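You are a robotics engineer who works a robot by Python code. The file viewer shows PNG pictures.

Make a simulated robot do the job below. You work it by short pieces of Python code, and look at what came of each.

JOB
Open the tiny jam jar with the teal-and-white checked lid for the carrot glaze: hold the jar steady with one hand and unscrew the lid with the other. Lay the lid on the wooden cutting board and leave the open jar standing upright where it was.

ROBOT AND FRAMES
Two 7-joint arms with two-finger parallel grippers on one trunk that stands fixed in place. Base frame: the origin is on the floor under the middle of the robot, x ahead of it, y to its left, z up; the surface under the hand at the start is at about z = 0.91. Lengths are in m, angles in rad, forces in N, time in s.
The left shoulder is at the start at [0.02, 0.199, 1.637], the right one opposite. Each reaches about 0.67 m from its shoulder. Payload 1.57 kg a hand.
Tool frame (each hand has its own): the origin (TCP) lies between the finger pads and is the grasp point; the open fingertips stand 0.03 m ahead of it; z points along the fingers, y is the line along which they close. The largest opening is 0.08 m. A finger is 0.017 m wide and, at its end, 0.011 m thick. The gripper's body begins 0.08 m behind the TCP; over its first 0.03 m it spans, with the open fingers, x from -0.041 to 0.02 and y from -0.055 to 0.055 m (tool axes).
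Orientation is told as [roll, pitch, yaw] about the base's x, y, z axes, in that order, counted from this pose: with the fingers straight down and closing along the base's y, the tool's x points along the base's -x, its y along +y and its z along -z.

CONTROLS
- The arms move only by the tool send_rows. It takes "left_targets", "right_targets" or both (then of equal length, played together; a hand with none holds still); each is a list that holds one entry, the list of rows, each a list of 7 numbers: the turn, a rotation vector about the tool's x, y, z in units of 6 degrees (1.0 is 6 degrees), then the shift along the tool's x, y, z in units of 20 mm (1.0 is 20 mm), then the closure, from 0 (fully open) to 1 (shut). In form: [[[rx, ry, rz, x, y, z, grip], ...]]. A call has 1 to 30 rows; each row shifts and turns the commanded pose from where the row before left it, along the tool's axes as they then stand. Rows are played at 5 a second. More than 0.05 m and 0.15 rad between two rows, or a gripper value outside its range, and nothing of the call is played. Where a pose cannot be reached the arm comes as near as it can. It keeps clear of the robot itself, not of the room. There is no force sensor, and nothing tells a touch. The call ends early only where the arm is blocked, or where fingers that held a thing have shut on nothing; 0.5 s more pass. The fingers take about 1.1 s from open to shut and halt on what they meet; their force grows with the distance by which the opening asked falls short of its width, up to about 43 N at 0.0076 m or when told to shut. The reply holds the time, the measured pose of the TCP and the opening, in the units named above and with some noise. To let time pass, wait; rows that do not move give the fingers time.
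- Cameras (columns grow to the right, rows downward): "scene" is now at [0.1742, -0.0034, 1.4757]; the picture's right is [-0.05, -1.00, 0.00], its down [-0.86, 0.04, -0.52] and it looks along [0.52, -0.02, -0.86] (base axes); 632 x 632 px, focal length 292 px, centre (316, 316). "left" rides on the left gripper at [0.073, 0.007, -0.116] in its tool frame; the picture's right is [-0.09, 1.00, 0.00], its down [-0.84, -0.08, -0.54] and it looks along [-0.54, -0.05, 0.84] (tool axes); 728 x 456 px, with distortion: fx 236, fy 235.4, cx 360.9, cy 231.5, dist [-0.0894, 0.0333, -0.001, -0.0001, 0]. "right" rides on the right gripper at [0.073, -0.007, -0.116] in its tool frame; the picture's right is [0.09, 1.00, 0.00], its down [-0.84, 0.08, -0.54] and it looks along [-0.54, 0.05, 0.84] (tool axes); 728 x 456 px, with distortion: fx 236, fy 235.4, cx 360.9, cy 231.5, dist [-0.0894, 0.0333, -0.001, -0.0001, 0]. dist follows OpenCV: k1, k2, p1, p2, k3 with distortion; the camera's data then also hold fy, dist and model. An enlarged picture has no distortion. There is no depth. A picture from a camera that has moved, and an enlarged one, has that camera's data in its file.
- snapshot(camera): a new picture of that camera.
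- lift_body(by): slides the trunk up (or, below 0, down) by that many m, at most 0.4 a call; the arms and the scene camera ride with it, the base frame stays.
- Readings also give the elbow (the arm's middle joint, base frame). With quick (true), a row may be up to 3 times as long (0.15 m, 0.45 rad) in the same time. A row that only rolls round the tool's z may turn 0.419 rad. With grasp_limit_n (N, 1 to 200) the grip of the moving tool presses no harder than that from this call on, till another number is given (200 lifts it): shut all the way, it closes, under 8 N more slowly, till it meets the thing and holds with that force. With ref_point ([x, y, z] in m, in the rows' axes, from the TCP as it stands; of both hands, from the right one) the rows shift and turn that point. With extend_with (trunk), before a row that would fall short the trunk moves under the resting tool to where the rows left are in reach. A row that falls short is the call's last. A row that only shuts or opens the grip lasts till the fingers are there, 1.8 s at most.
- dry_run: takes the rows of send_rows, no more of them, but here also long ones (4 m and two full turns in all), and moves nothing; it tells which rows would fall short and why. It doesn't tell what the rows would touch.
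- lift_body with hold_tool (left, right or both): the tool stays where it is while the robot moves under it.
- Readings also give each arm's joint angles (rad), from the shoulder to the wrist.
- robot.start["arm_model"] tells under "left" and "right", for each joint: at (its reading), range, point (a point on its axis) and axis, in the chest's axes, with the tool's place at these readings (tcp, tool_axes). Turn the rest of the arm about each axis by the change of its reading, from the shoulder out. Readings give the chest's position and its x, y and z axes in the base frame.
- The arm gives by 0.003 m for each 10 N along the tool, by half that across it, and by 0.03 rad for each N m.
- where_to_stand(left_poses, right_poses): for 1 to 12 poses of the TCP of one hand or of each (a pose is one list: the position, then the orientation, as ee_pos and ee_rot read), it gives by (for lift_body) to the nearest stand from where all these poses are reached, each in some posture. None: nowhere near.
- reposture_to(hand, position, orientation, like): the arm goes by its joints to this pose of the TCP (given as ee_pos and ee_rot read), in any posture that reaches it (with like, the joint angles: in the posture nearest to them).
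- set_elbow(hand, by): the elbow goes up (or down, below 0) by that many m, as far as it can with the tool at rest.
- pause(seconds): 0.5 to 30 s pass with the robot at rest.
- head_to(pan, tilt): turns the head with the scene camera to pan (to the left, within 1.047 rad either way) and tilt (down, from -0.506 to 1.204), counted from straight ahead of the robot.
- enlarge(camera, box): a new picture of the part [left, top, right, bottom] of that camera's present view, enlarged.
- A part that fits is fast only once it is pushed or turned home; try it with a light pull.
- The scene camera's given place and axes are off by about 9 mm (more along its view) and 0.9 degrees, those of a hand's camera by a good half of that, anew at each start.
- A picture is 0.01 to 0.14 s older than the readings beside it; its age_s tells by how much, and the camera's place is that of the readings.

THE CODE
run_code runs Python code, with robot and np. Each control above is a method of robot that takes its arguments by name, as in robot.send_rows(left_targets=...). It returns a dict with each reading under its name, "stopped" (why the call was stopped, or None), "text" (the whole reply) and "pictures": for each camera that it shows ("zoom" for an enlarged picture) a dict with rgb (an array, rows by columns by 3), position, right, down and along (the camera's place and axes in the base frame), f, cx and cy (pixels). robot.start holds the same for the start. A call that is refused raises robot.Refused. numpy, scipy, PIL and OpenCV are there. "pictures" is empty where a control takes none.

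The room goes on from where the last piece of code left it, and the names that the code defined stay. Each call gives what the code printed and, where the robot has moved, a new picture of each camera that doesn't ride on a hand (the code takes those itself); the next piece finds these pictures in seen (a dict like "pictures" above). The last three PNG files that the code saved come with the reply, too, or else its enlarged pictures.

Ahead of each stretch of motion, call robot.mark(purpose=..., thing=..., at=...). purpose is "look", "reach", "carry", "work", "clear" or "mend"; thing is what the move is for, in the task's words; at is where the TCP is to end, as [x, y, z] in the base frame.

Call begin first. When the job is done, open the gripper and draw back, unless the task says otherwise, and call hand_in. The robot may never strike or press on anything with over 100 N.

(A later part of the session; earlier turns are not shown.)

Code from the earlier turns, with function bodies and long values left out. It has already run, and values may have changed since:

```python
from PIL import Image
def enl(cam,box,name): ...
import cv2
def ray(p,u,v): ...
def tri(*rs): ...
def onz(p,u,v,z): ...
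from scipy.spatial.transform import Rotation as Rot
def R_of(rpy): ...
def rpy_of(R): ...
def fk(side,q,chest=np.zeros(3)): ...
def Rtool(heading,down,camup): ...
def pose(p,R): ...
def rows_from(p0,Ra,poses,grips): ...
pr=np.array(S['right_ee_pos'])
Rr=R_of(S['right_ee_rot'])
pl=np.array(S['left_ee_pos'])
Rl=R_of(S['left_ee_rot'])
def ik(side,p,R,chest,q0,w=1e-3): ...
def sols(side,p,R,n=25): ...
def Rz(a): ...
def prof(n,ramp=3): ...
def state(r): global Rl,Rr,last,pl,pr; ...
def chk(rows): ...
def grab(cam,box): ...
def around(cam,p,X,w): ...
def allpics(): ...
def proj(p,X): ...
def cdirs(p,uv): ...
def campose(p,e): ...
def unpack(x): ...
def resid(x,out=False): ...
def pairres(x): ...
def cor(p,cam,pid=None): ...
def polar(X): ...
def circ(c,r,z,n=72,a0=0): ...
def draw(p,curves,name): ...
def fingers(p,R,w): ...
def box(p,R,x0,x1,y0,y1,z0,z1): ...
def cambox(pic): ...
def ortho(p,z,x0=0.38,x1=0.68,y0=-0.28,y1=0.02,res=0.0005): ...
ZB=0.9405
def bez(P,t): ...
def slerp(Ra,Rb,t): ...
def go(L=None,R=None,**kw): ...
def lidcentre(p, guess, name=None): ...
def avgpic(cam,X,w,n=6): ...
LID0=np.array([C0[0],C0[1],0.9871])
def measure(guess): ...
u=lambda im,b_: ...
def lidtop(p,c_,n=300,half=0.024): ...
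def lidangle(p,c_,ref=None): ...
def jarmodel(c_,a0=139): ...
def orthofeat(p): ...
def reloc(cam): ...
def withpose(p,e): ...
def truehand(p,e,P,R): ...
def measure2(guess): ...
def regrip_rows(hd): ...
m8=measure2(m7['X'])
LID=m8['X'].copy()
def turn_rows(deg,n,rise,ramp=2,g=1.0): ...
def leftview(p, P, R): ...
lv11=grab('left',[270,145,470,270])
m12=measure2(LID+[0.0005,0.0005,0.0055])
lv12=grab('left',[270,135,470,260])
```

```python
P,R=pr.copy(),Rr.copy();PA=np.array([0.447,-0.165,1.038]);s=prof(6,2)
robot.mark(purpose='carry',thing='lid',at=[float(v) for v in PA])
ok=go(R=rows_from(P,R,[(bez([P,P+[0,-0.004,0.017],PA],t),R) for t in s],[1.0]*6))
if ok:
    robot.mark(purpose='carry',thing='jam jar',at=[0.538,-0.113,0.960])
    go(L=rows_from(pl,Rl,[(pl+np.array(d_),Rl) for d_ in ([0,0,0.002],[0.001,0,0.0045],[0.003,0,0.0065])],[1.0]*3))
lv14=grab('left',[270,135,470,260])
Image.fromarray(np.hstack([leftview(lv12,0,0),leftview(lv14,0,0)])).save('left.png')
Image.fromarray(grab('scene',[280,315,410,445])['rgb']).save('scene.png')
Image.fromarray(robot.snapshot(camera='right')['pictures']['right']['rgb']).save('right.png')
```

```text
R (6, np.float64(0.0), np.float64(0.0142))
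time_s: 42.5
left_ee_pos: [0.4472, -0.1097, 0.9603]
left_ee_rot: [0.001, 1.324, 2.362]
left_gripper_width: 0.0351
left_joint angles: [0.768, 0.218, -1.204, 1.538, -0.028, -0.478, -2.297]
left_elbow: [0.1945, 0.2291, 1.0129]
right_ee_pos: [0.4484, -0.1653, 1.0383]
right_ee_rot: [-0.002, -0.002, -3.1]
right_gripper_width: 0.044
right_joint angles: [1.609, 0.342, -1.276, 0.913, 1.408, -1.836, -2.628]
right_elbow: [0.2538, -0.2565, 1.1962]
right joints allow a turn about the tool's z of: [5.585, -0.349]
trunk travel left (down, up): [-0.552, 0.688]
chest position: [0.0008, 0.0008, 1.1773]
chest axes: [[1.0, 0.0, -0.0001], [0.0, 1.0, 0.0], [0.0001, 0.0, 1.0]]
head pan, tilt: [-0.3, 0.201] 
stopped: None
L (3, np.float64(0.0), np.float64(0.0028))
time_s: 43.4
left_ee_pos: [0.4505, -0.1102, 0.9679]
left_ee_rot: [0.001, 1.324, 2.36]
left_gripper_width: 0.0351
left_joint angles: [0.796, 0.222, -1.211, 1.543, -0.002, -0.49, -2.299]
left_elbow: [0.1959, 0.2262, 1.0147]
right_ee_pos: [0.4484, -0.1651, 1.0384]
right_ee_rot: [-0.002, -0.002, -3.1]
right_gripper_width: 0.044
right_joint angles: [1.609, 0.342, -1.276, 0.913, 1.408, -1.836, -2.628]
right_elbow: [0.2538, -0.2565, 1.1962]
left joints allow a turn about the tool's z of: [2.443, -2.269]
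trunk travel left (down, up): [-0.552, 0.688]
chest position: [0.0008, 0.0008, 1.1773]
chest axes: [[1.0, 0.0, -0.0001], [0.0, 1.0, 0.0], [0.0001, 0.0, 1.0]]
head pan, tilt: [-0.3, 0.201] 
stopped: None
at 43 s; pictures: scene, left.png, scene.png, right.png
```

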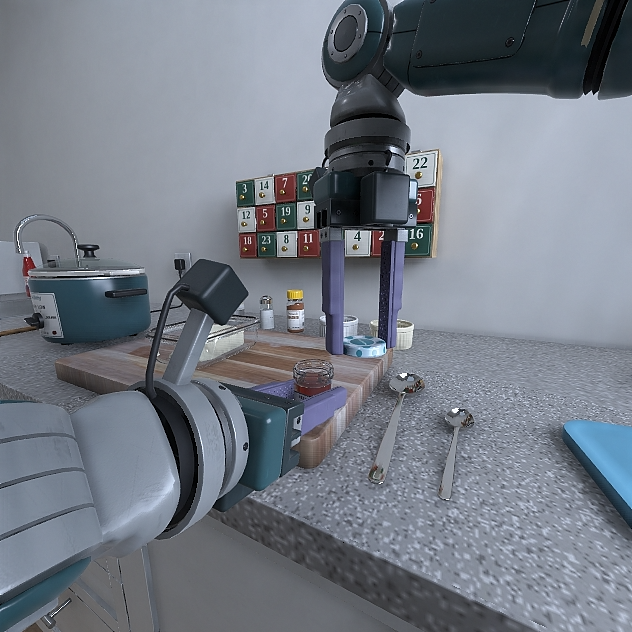

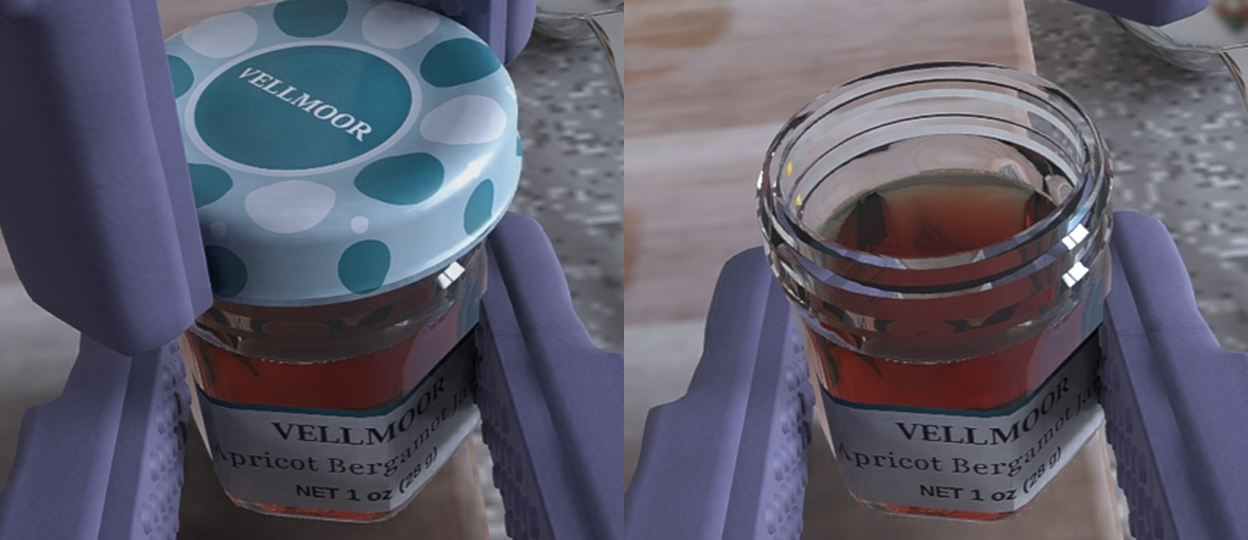

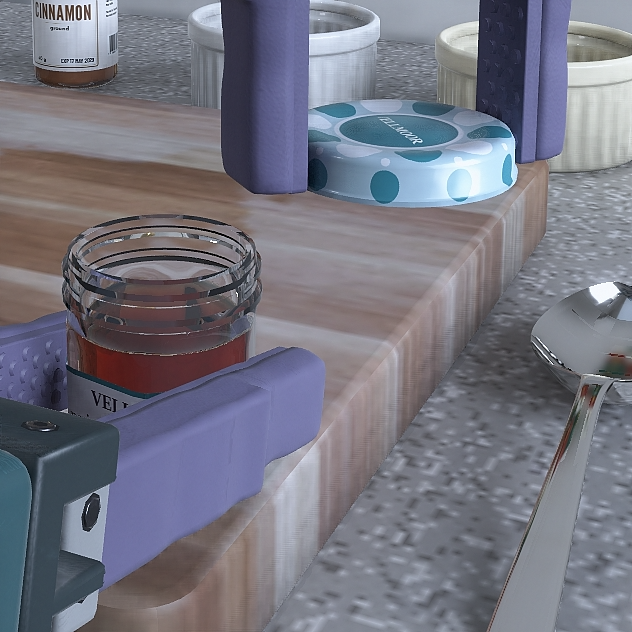

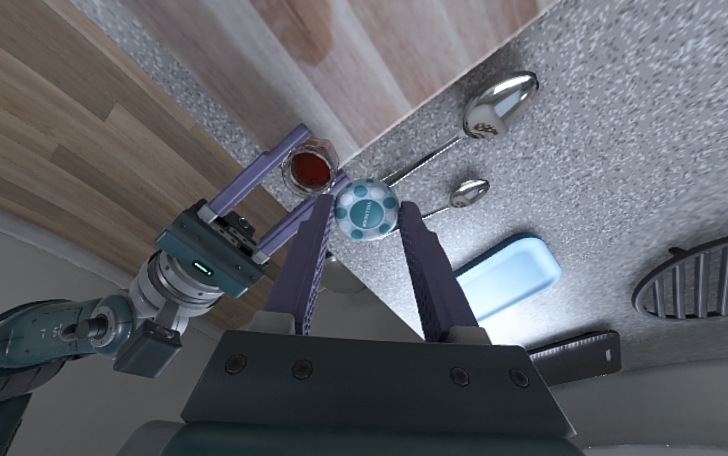

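```python
def hand(cam):
    e,_=reloc(cam);p0=cor(robot.snapshot(camera=cam)['pictures'][cam],cam)
    return truehand(p0,e,*((pl,Rl) if cam=='left' else (pr,Rr)))
P,R=hand('left');print(P,rpy_of(R))
jl=np.array([0.0293,-0.0003,0.0066])
print('jar top now',P+R@jl)
RB=Rtool(-45.5,14.05,True);PB=LID0-RB@jl;s=prof(12,3)
Lp=[(bez([P,P+[0.04,0,0.002],PB+[0,0,0.012],PB],t),slerp(R,RB,t)) for t in s]
robot.mark(purpose='carry',thing='jam jar',at=[float(v) for v in PB]);print(PB)
go(L=rows_from(P,R,Lp,[1.0]*12))
P,R=hand('left');print(P,rpy_of(R),'jar top',P+R@jl)
lv15=grab('left',[270,135,470,260])
Image.fromarray(np.hstack([leftview(lv14,0,0),leftview(lv15,0,0)])).save('left.png')
e,_=reloc('scene');draw(withpose(avgpic('scene',LID0-[0,0,0.02],90,1),e),jarmodel(LID0,153)[2:]+[circ(LID0,0.0185,0.986)],'scene.png')
Image.fromarray(robot.snapshot(camera='right')['pictures']['right']['rgb']).save('right.png')
```

```text
left 2783 corr [-0.0016 -0.0011  0.0006  0.0007  0.0006  0.002 ] med 0.0002
[ 0.4524 -0.1101  0.9684] [-0.0026  1.3245  2.3546]
jar top now [ 0.4622 -0.1194  0.9952]
[ 0.5385 -0.1133  0.9603]
L (12, np.float64(0.001), np.float64(0.0134))
time_s: 46.0
left_ee_pos: [0.5362, -0.114, 0.9618]
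left_ee_rot: [0.002, 1.324, 2.351]
left_gripper_width: 0.0351
left_joint angles: [1.08, 0.01, -1.4, 0.843, 0.234, -0.061, -2.271]
left_elbow: [0.234, 0.1754, 1.0685]
right_ee_pos: [0.4485, -0.165, 1.0384]
right_ee_rot: [-0.002, -0.002, -3.1]
right_gripper_width: 0.044
right_joint angles: [1.609, 0.342, -1.276, 0.913, 1.408, -1.836, -2.628]
right_elbow: [0.2538, -0.2565, 1.1962]
left joints allow a turn about the tool's z of: [2.967, -4.014]
trunk travel left (down, up): [-0.552, 0.688]
chest position: [0.0009, 0.0009, 1.1773]
chest axes: [[1.0, 0.0, 0.0], [0.0, 1.0, 0.0001], [0.0, -0.0001, 1.0]]
head pan, tilt: [-0.3, 0.201] 
stopped: None
left 2685 corr [-0.001  -0.0009  0.0015  0.0001  0.0005  0.001 ] med 0.00017
[ 0.5381 -0.1146  0.9614] [0.0009 1.3239 2.3489] jar top [ 0.5478 -0.124   0.9882]
scene 4281 corr [-0.0001  0.      0.0004 -0.0002  0.0003  0.0002] med 0.00017
scene pose scatter [0. 0. 0.]
at 46 s; pictures: scene, left.png, scene.png, right.png
```

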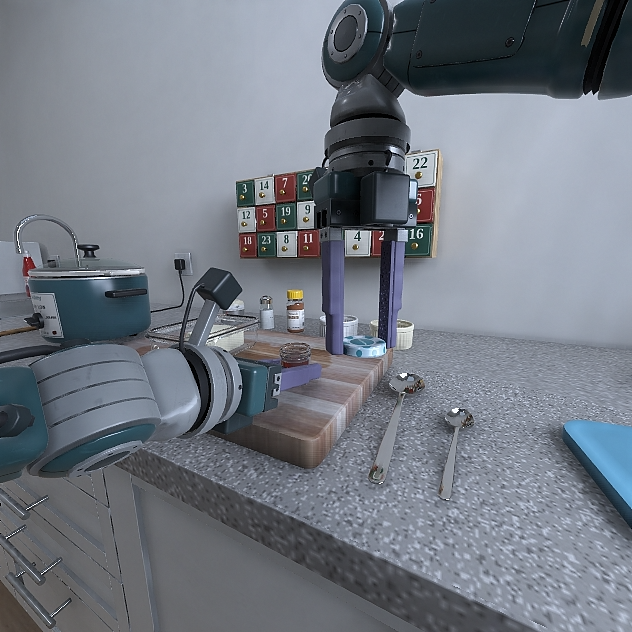

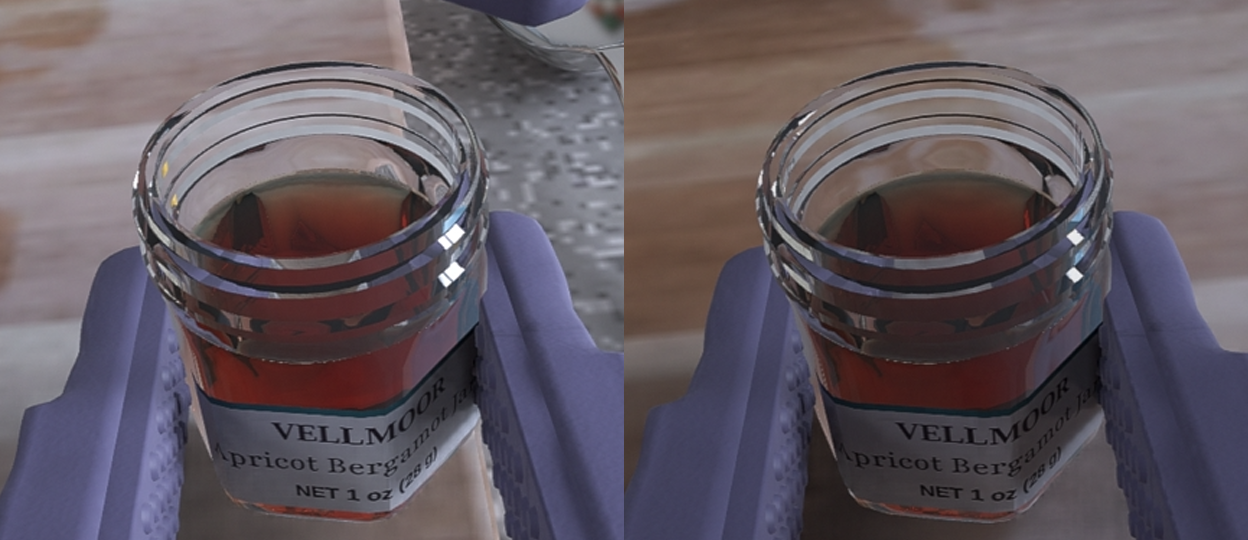

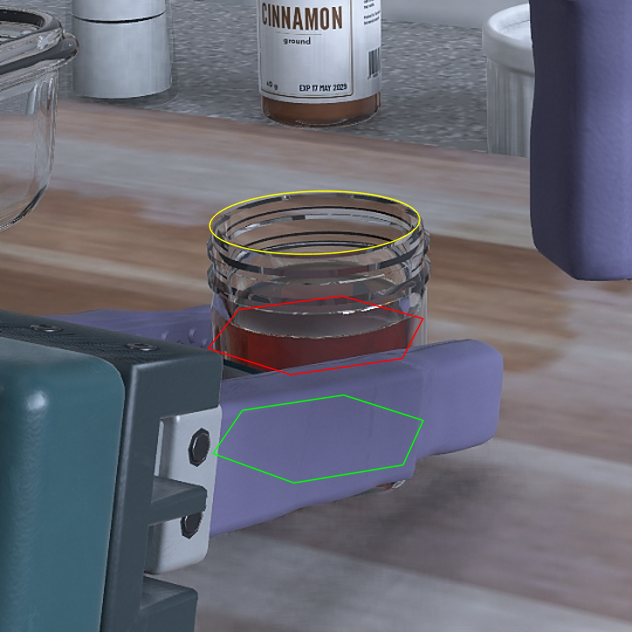

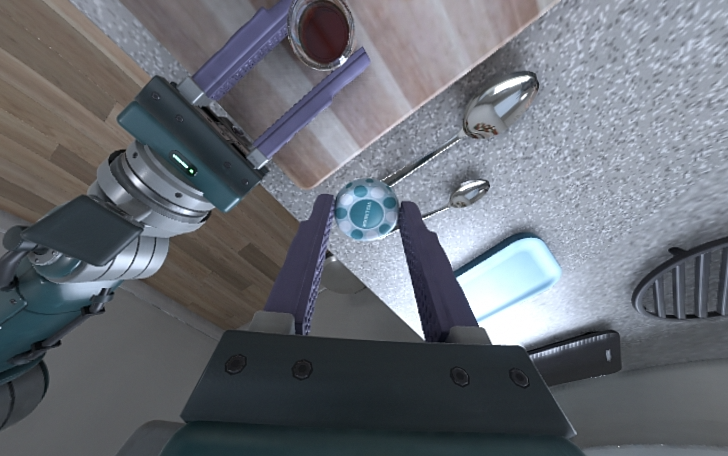

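```python
P1=P+[0.0003,0.0006,-0.0013];PE=np.array([0.435,0.02,1.005]);s=prof(11,3)
poses=[(P1,R),(P1,R),(P1,R)]+[(bez([P1,P1-0.09*R[:,2],PE],t),R) for t in s]
robot.mark(purpose='clear',thing='jam jar',at=[float(v) for v in PE])
go(L=rows_from(P,R,poses,[1.0]+[0.0]*13))
e,_=reloc('scene');draw(withpose(avgpic('scene',LID0-[0,0,0.02],90,1),e),jarmodel(LID0,153)[2:]+[circ(LID0,0.0185,0.986)],'scene.png')
Pr,Rq=hand('right');g=Pr+Rq@np.array([0.001,0.001,0.022])
e,_=reloc('right');p=withpose(avgpic('right',g,140,1),e);c_,rad,er=lidcentre(p,g,'right.png')
Xlid=p['position']+(c_-p['position'])*0.01138/rad;print(Pr,rpy_of(Rq),Xlid,Rq.T@(Xlid-Pr),er)
e,_=reloc('scene');draw(withpose(avgpic('scene',Xlid,90,1),e),jarmodel(Xlid-[0,0,0.0004])[:2]+fingers(Pr+Rq[:,1]*0.0012,Rq,0.044),'a.png')
```

```text
L (14, np.float64(0.0), np.float64(0.0222))
time_s: 49.9
left_ee_pos: [0.4347, 0.0219, 1.0005]
left_ee_rot: [-0.005, 1.328, 2.341]
left_gripper_width: 0.08
left_joint angles: [0.892, 0.796, -1.265, 1.962, 0.169, -0.377, -2.203]
left_elbow: [0.1662, 0.3509, 1.0688]
right_ee_pos: [0.4485, -0.1652, 1.0382]
right_ee_rot: [-0.002, -0.002, -3.1]
right_gripper_width: 0.044
right_joint angles: [1.607, 0.342, -1.276, 0.913, 1.408, -1.834, -2.628]
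right_elbow: [0.2538, -0.2565, 1.1962]
left joints allow a turn about the tool's z of: [2.094, -4.538]
trunk travel left (down, up): [-0.552, 0.688]
chest position: [0.0009, 0.0008, 1.1773]
chest axes: [[1.0, 0.0, 0.0], [0.0, 1.0, -0.0001], [0.0, 0.0001, 1.0]]
head pan, tilt: [-0.3, 0.201] 
stopped: None
scene 4249 corr [-0.0001  0.      0.0005 -0.0001  0.0004  0.0001] med 0.00017
scene pose scatter [0. 0. 0.]
right 5074 corr [-0.0018  0.0005  0.0007 -0.0012 -0.0017  0.0007] med 0.00018
right 5059 corr [-0.0018  0.0006  0.0007 -0.001  -0.0018  0.0006] med 0.00018
right pose scatter [0. 0. 0.]
[ 0.4473 -0.1633  1.038 ] [-0.0029 -0.0033 -3.1015] [ 0.4483 -0.1639  1.0163] [0.0011 0.0006 0.0217] 7.103531814432393e-06
scene 4233 corr [-0.0001  0.      0.0005 -0.0002  0.0004  0.0001] med 0.00017
scene pose scatter [0. 0. 0.]
at 50 s; pictures: scene, scene.png, right.png, a.png
```

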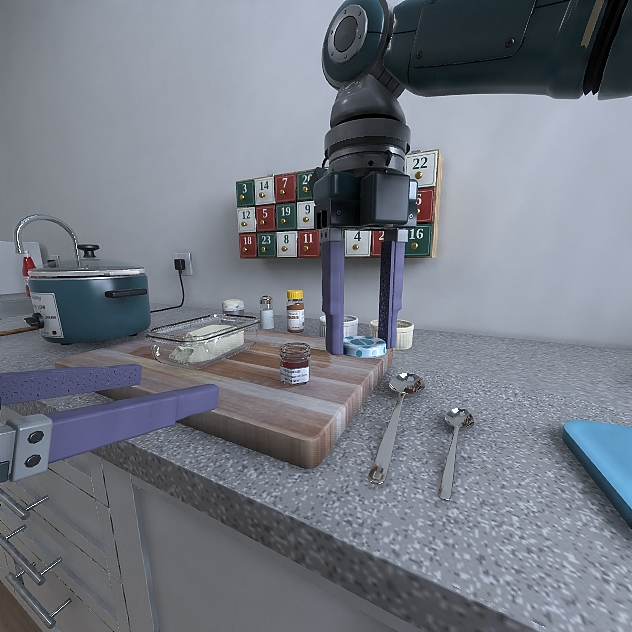

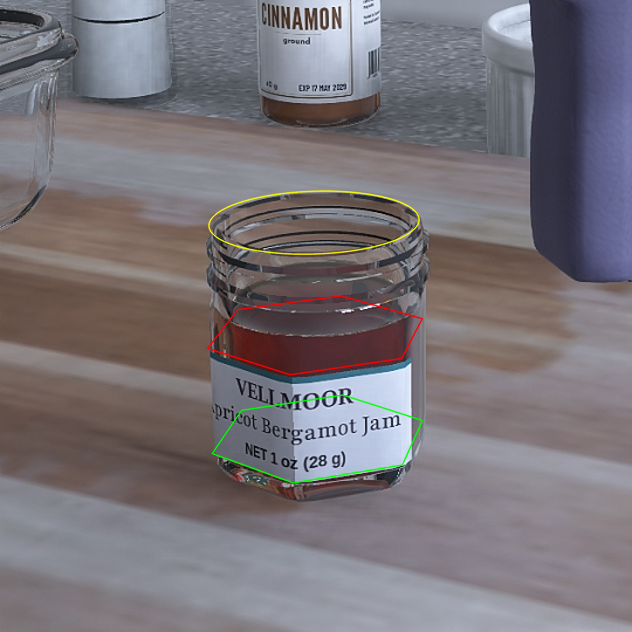

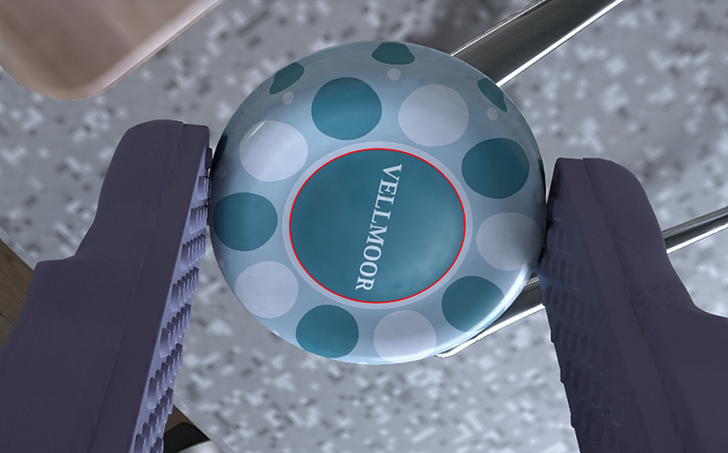

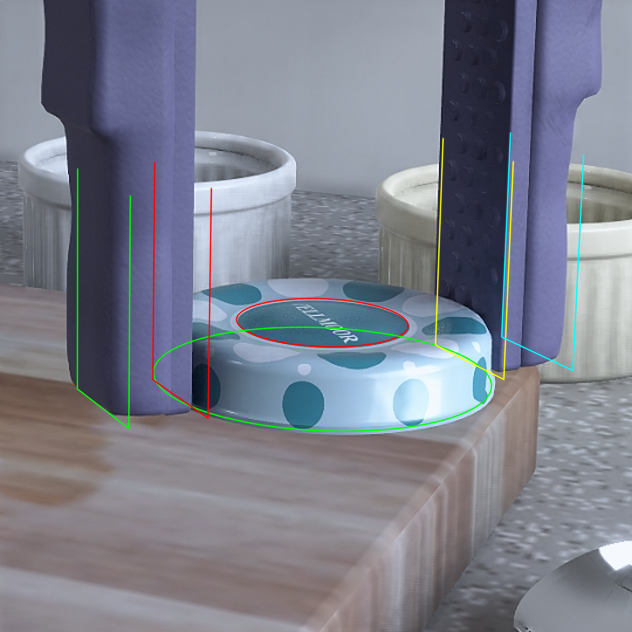

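```python
RP=Rot.from_rotvec([0,-np.radians(3),0]).as_matrix()@R_of([0,0,-3.10])
tip=np.array([0.474,-0.107,ZB+0.0015]);PP=tip-0.03*RP[:,2];print(RP[:,2],PP)
s=prof(12,3)
Rp=[(bez([Pr,PP+[-0.005,0,0.06],PP+[0,0,0.03],PP],t),slerp(Rq,RP,min(1,t/0.7))) for t in s]
robot.mark(purpose='carry',thing='lid',at=[float(v) for v in PP])
go(R=rows_from(Pr,Rq,Rp,[1.0]*12))
Pr,Rq=hand('right');print(Pr,rpy_of(Rq),'tip',Pr+0.03*Rq[:,2])
m16=measure2(Pr+Rq@np.array([0.001,0.0006,0.022]))
```

```text
[ 0.0523  0.     -0.9986] [ 0.4724 -0.107   0.972 ]
R (12, np.float64(0.009), np.float64(0.0133))
time_s: 52.6
left_ee_pos: [0.4348, 0.0223, 1.0004]
left_ee_rot: [-0.006, 1.328, 2.34]
left_gripper_width: 0.08
left_joint angles: [0.892, 0.796, -1.265, 1.962, 0.169, -0.375, -2.203]
left_elbow: [0.1662, 0.3509, 1.0688]
right_ee_pos: [0.4731, -0.1082, 0.9716]
right_ee_rot: [0.002, 0.06, -3.102]
right_gripper_width: 0.044
right_joint angles: [1.492, 0.124, -1.312, 0.702, 1.299, -1.62, -2.628]
right_elbow: [0.2606, -0.2044, 1.1661]
right joints allow a turn about the tool's z of: [5.76, -0.349]
trunk travel left (down, up): [-0.552, 0.688]
chest position: [0.001, 0.0008, 1.1773]
chest axes: [[1.0, 0.0, 0.0001], [0.0, 1.0, 0.0], [-0.0001, 0.0, 1.0]]
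head pan, tilt: [-0.3, 0.201] 
stopped: None
right 2421 corr [-0.0022  0.0004  0.0013 -0.0003  0.      0.0004] med 0.00019
[ 0.4717 -0.1062  0.9707] [ 0.0023  0.0597 -3.1024] tip [ 0.4735 -0.1062  0.9407]
left 3312 corr [-0.0001  0.0003  0.001   0.0016  0.0001 -0.0008] med 0.00017
left pose scatter [0. 0. 0.]
   by size [ 0.4725 -0.1051  0.9517] 0.00024 angle 166.5
   hand [0.4353 0.0219 0.9996] [-0.0033  1.3296  2.3429] lid in hand [-0.0187  0.0624  0.1247]
scene 4274 corr [-0.0001 -0.      0.0004 -0.0002  0.0004  0.0001] med 0.00017
scene pose scatter [0. 0. 0.]
   by size [ 0.4622 -0.1049  0.9561] 0.0002 angle 310.25
right 2456 corr [-0.0022  0.0004  0.0013 -0.0003 -0.0001  0.0004] med 0.00019
right pose scatter [0. 0. 0.]
   by size [ 0.473 -0.108  0.948] 0.00011 angle 311.25
   hand [ 0.4717 -0.1062  0.9707] [ 0.0021  0.0597 -3.1024] lid in hand [-0.0002  0.0018  0.0228]
tri [ 0.4739 -0.1078  0.9497] [0.0001, 0.0001, 0.0001]
tri in left [-0.0199  0.0633  0.128 ]
tri in right [0.0008 0.0016 0.0211]
at 53 s; pictures: scene, left.png, scene.png, right.png
```

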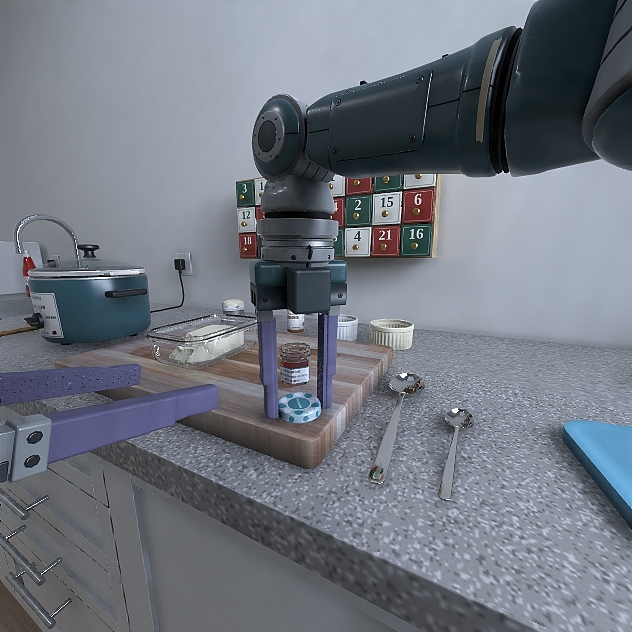

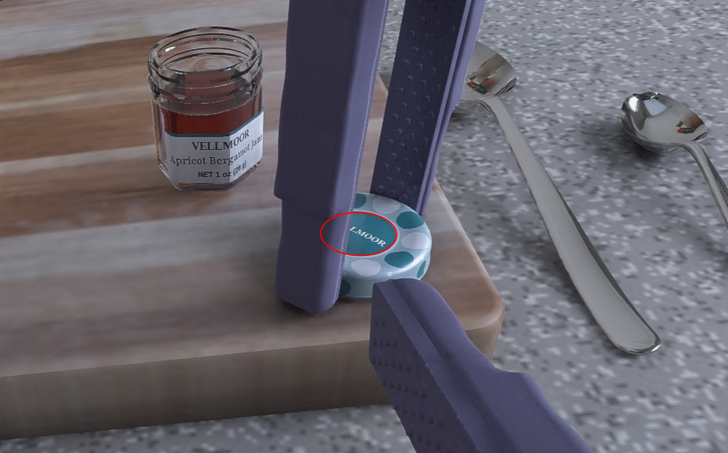

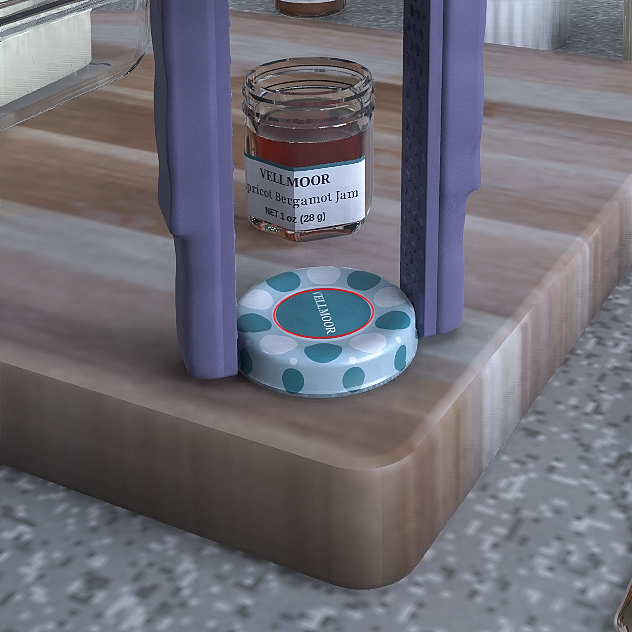

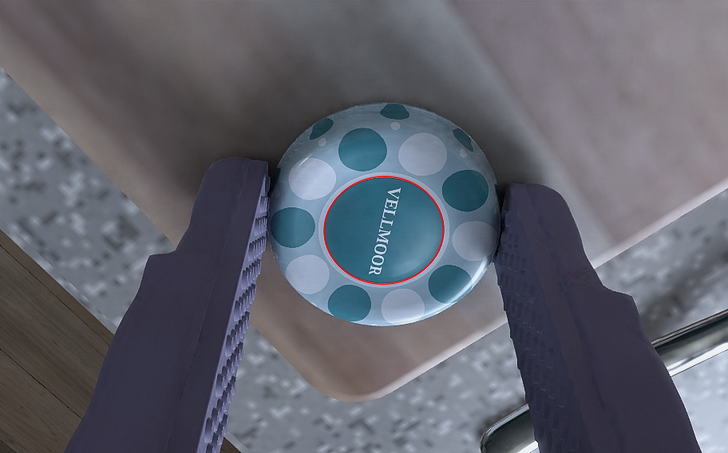

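```python
PE=np.array([0.425,-0.18,1.07]);s=prof(10,3)
poses=[(Pr,Rq),(Pr,Rq)]+[(bez([Pr,Pr+[-0.004,0,0.07],PE],t),Rq) for t in s]
robot.mark(purpose='clear',thing='lid',at=[float(v) for v in PE])
go(R=rows_from(Pr,Rq,poses,[0.0]*12))
m17=measure2(np.array([0.474,-0.1078,0.9485]))
Image.fromarray(robot.snapshot(camera='left')['pictures']['left']['rgb']).save('left.png')
Image.fromarray(robot.snapshot(camera='right')['pictures']['right']['rgb']).save('right.png')
e,_=reloc('scene');draw(withpose(cor(grab('scene',[225,325,375,475]),'scene'),e),[circ(LID0,0.0185,0.986)],'scene.png')
```

```text
R (12, np.float64(0.0), np.float64(0.0211))
time_s: 56.3
left_ee_pos: [0.4346, 0.0221, 1.0003]
left_ee_rot: [-0.003, 1.327, 2.343]
left_gripper_width: 0.08
left_joint angles: [0.895, 0.798, -1.267, 1.963, 0.173, -0.379, -2.203]
left_elbow: [0.1701, 0.3521, 1.0651]
right_ee_pos: [0.428, -0.1823, 1.07]
right_ee_rot: [0.002, 0.059, -3.092]
right_gripper_width: 0.0797
right_joint angles: [1.593, 0.496, -1.136, 1.21, 1.384, -1.946, -2.52]
right_elbow: [0.2418, -0.2908, 1.1959]
right joints allow a turn about the tool's z of: [5.411, 0.0]
trunk travel left (down, up): [-0.552, 0.688]
chest position: [0.001, 0.0004, 1.1769]
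chest axes: [[1.0, 0.0, 0.0], [0.0, 1.0, -0.0001], [0.0, 0.0001, 1.0]]
head pan, tilt: [-0.3, 0.201] 
stopped: None
left 3356 corr [-0.0001  0.0003  0.001   0.0016  0.     -0.0007] med 0.00016
left pose scatter [0. 0. 0.]
   by size [ 0.4748 -0.1092  0.9474] 7e-05 angle 312.25
   hand [0.4352 0.0218 0.9995] [-0.0009  1.3286  2.3454] lid in hand [-0.0215  0.0634  0.1302]
scene 4387 corr [-0.0001 -0.0001  0.0005 -0.0002  0.0003  0.0001] med 0.00018
scene pose scatter [0. 0. 0.]
   by size [ 0.4743 -0.1078  0.9484] 4e-05 angle 312.25
right 6724 corr [-0.0016  0.0009  0.0006 -0.0016 -0.0006  0.0003] med 0.00018
right pose scatter [0. 0. 0.]
   by size [ 0.4741 -0.1078  0.9487] 4e-05 angle 312.25
   hand [ 0.4265 -0.1808  1.07  ] [ 0.0018  0.0574 -3.0926] lid in hand [ 0.0441 -0.0709  0.124 ]
tri [ 0.4741 -0.1077  0.9485] [0.0, 0.0, 0.0]
tri in left [-0.0208  0.0629  0.1285]
tri in right [ 0.0441 -0.0709  0.1241]
scene 4402 corr [-0.0001 -0.      0.0005 -0.0002  0.0003  0.0001] med 0.00017
at 56 s; pictures: scene, left.png, right.png, scene.png
```

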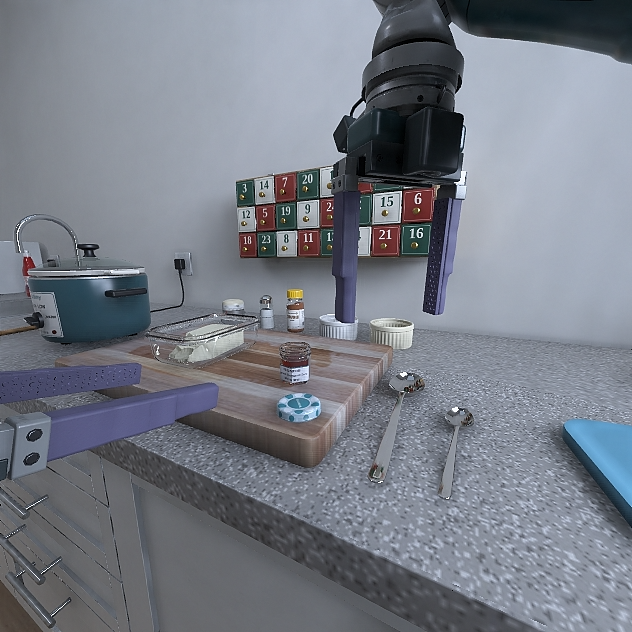

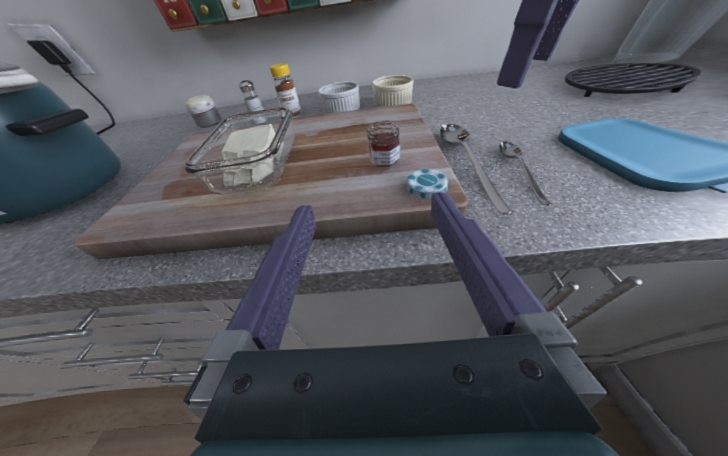

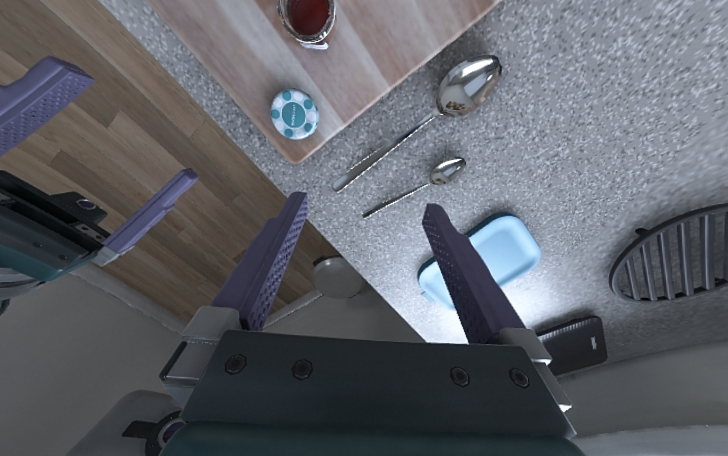

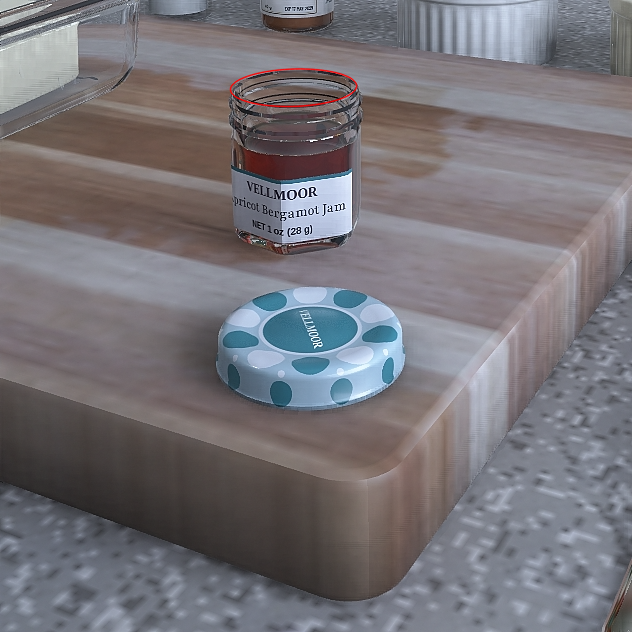

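Request:
hand_in()

```text
Handed in.
```

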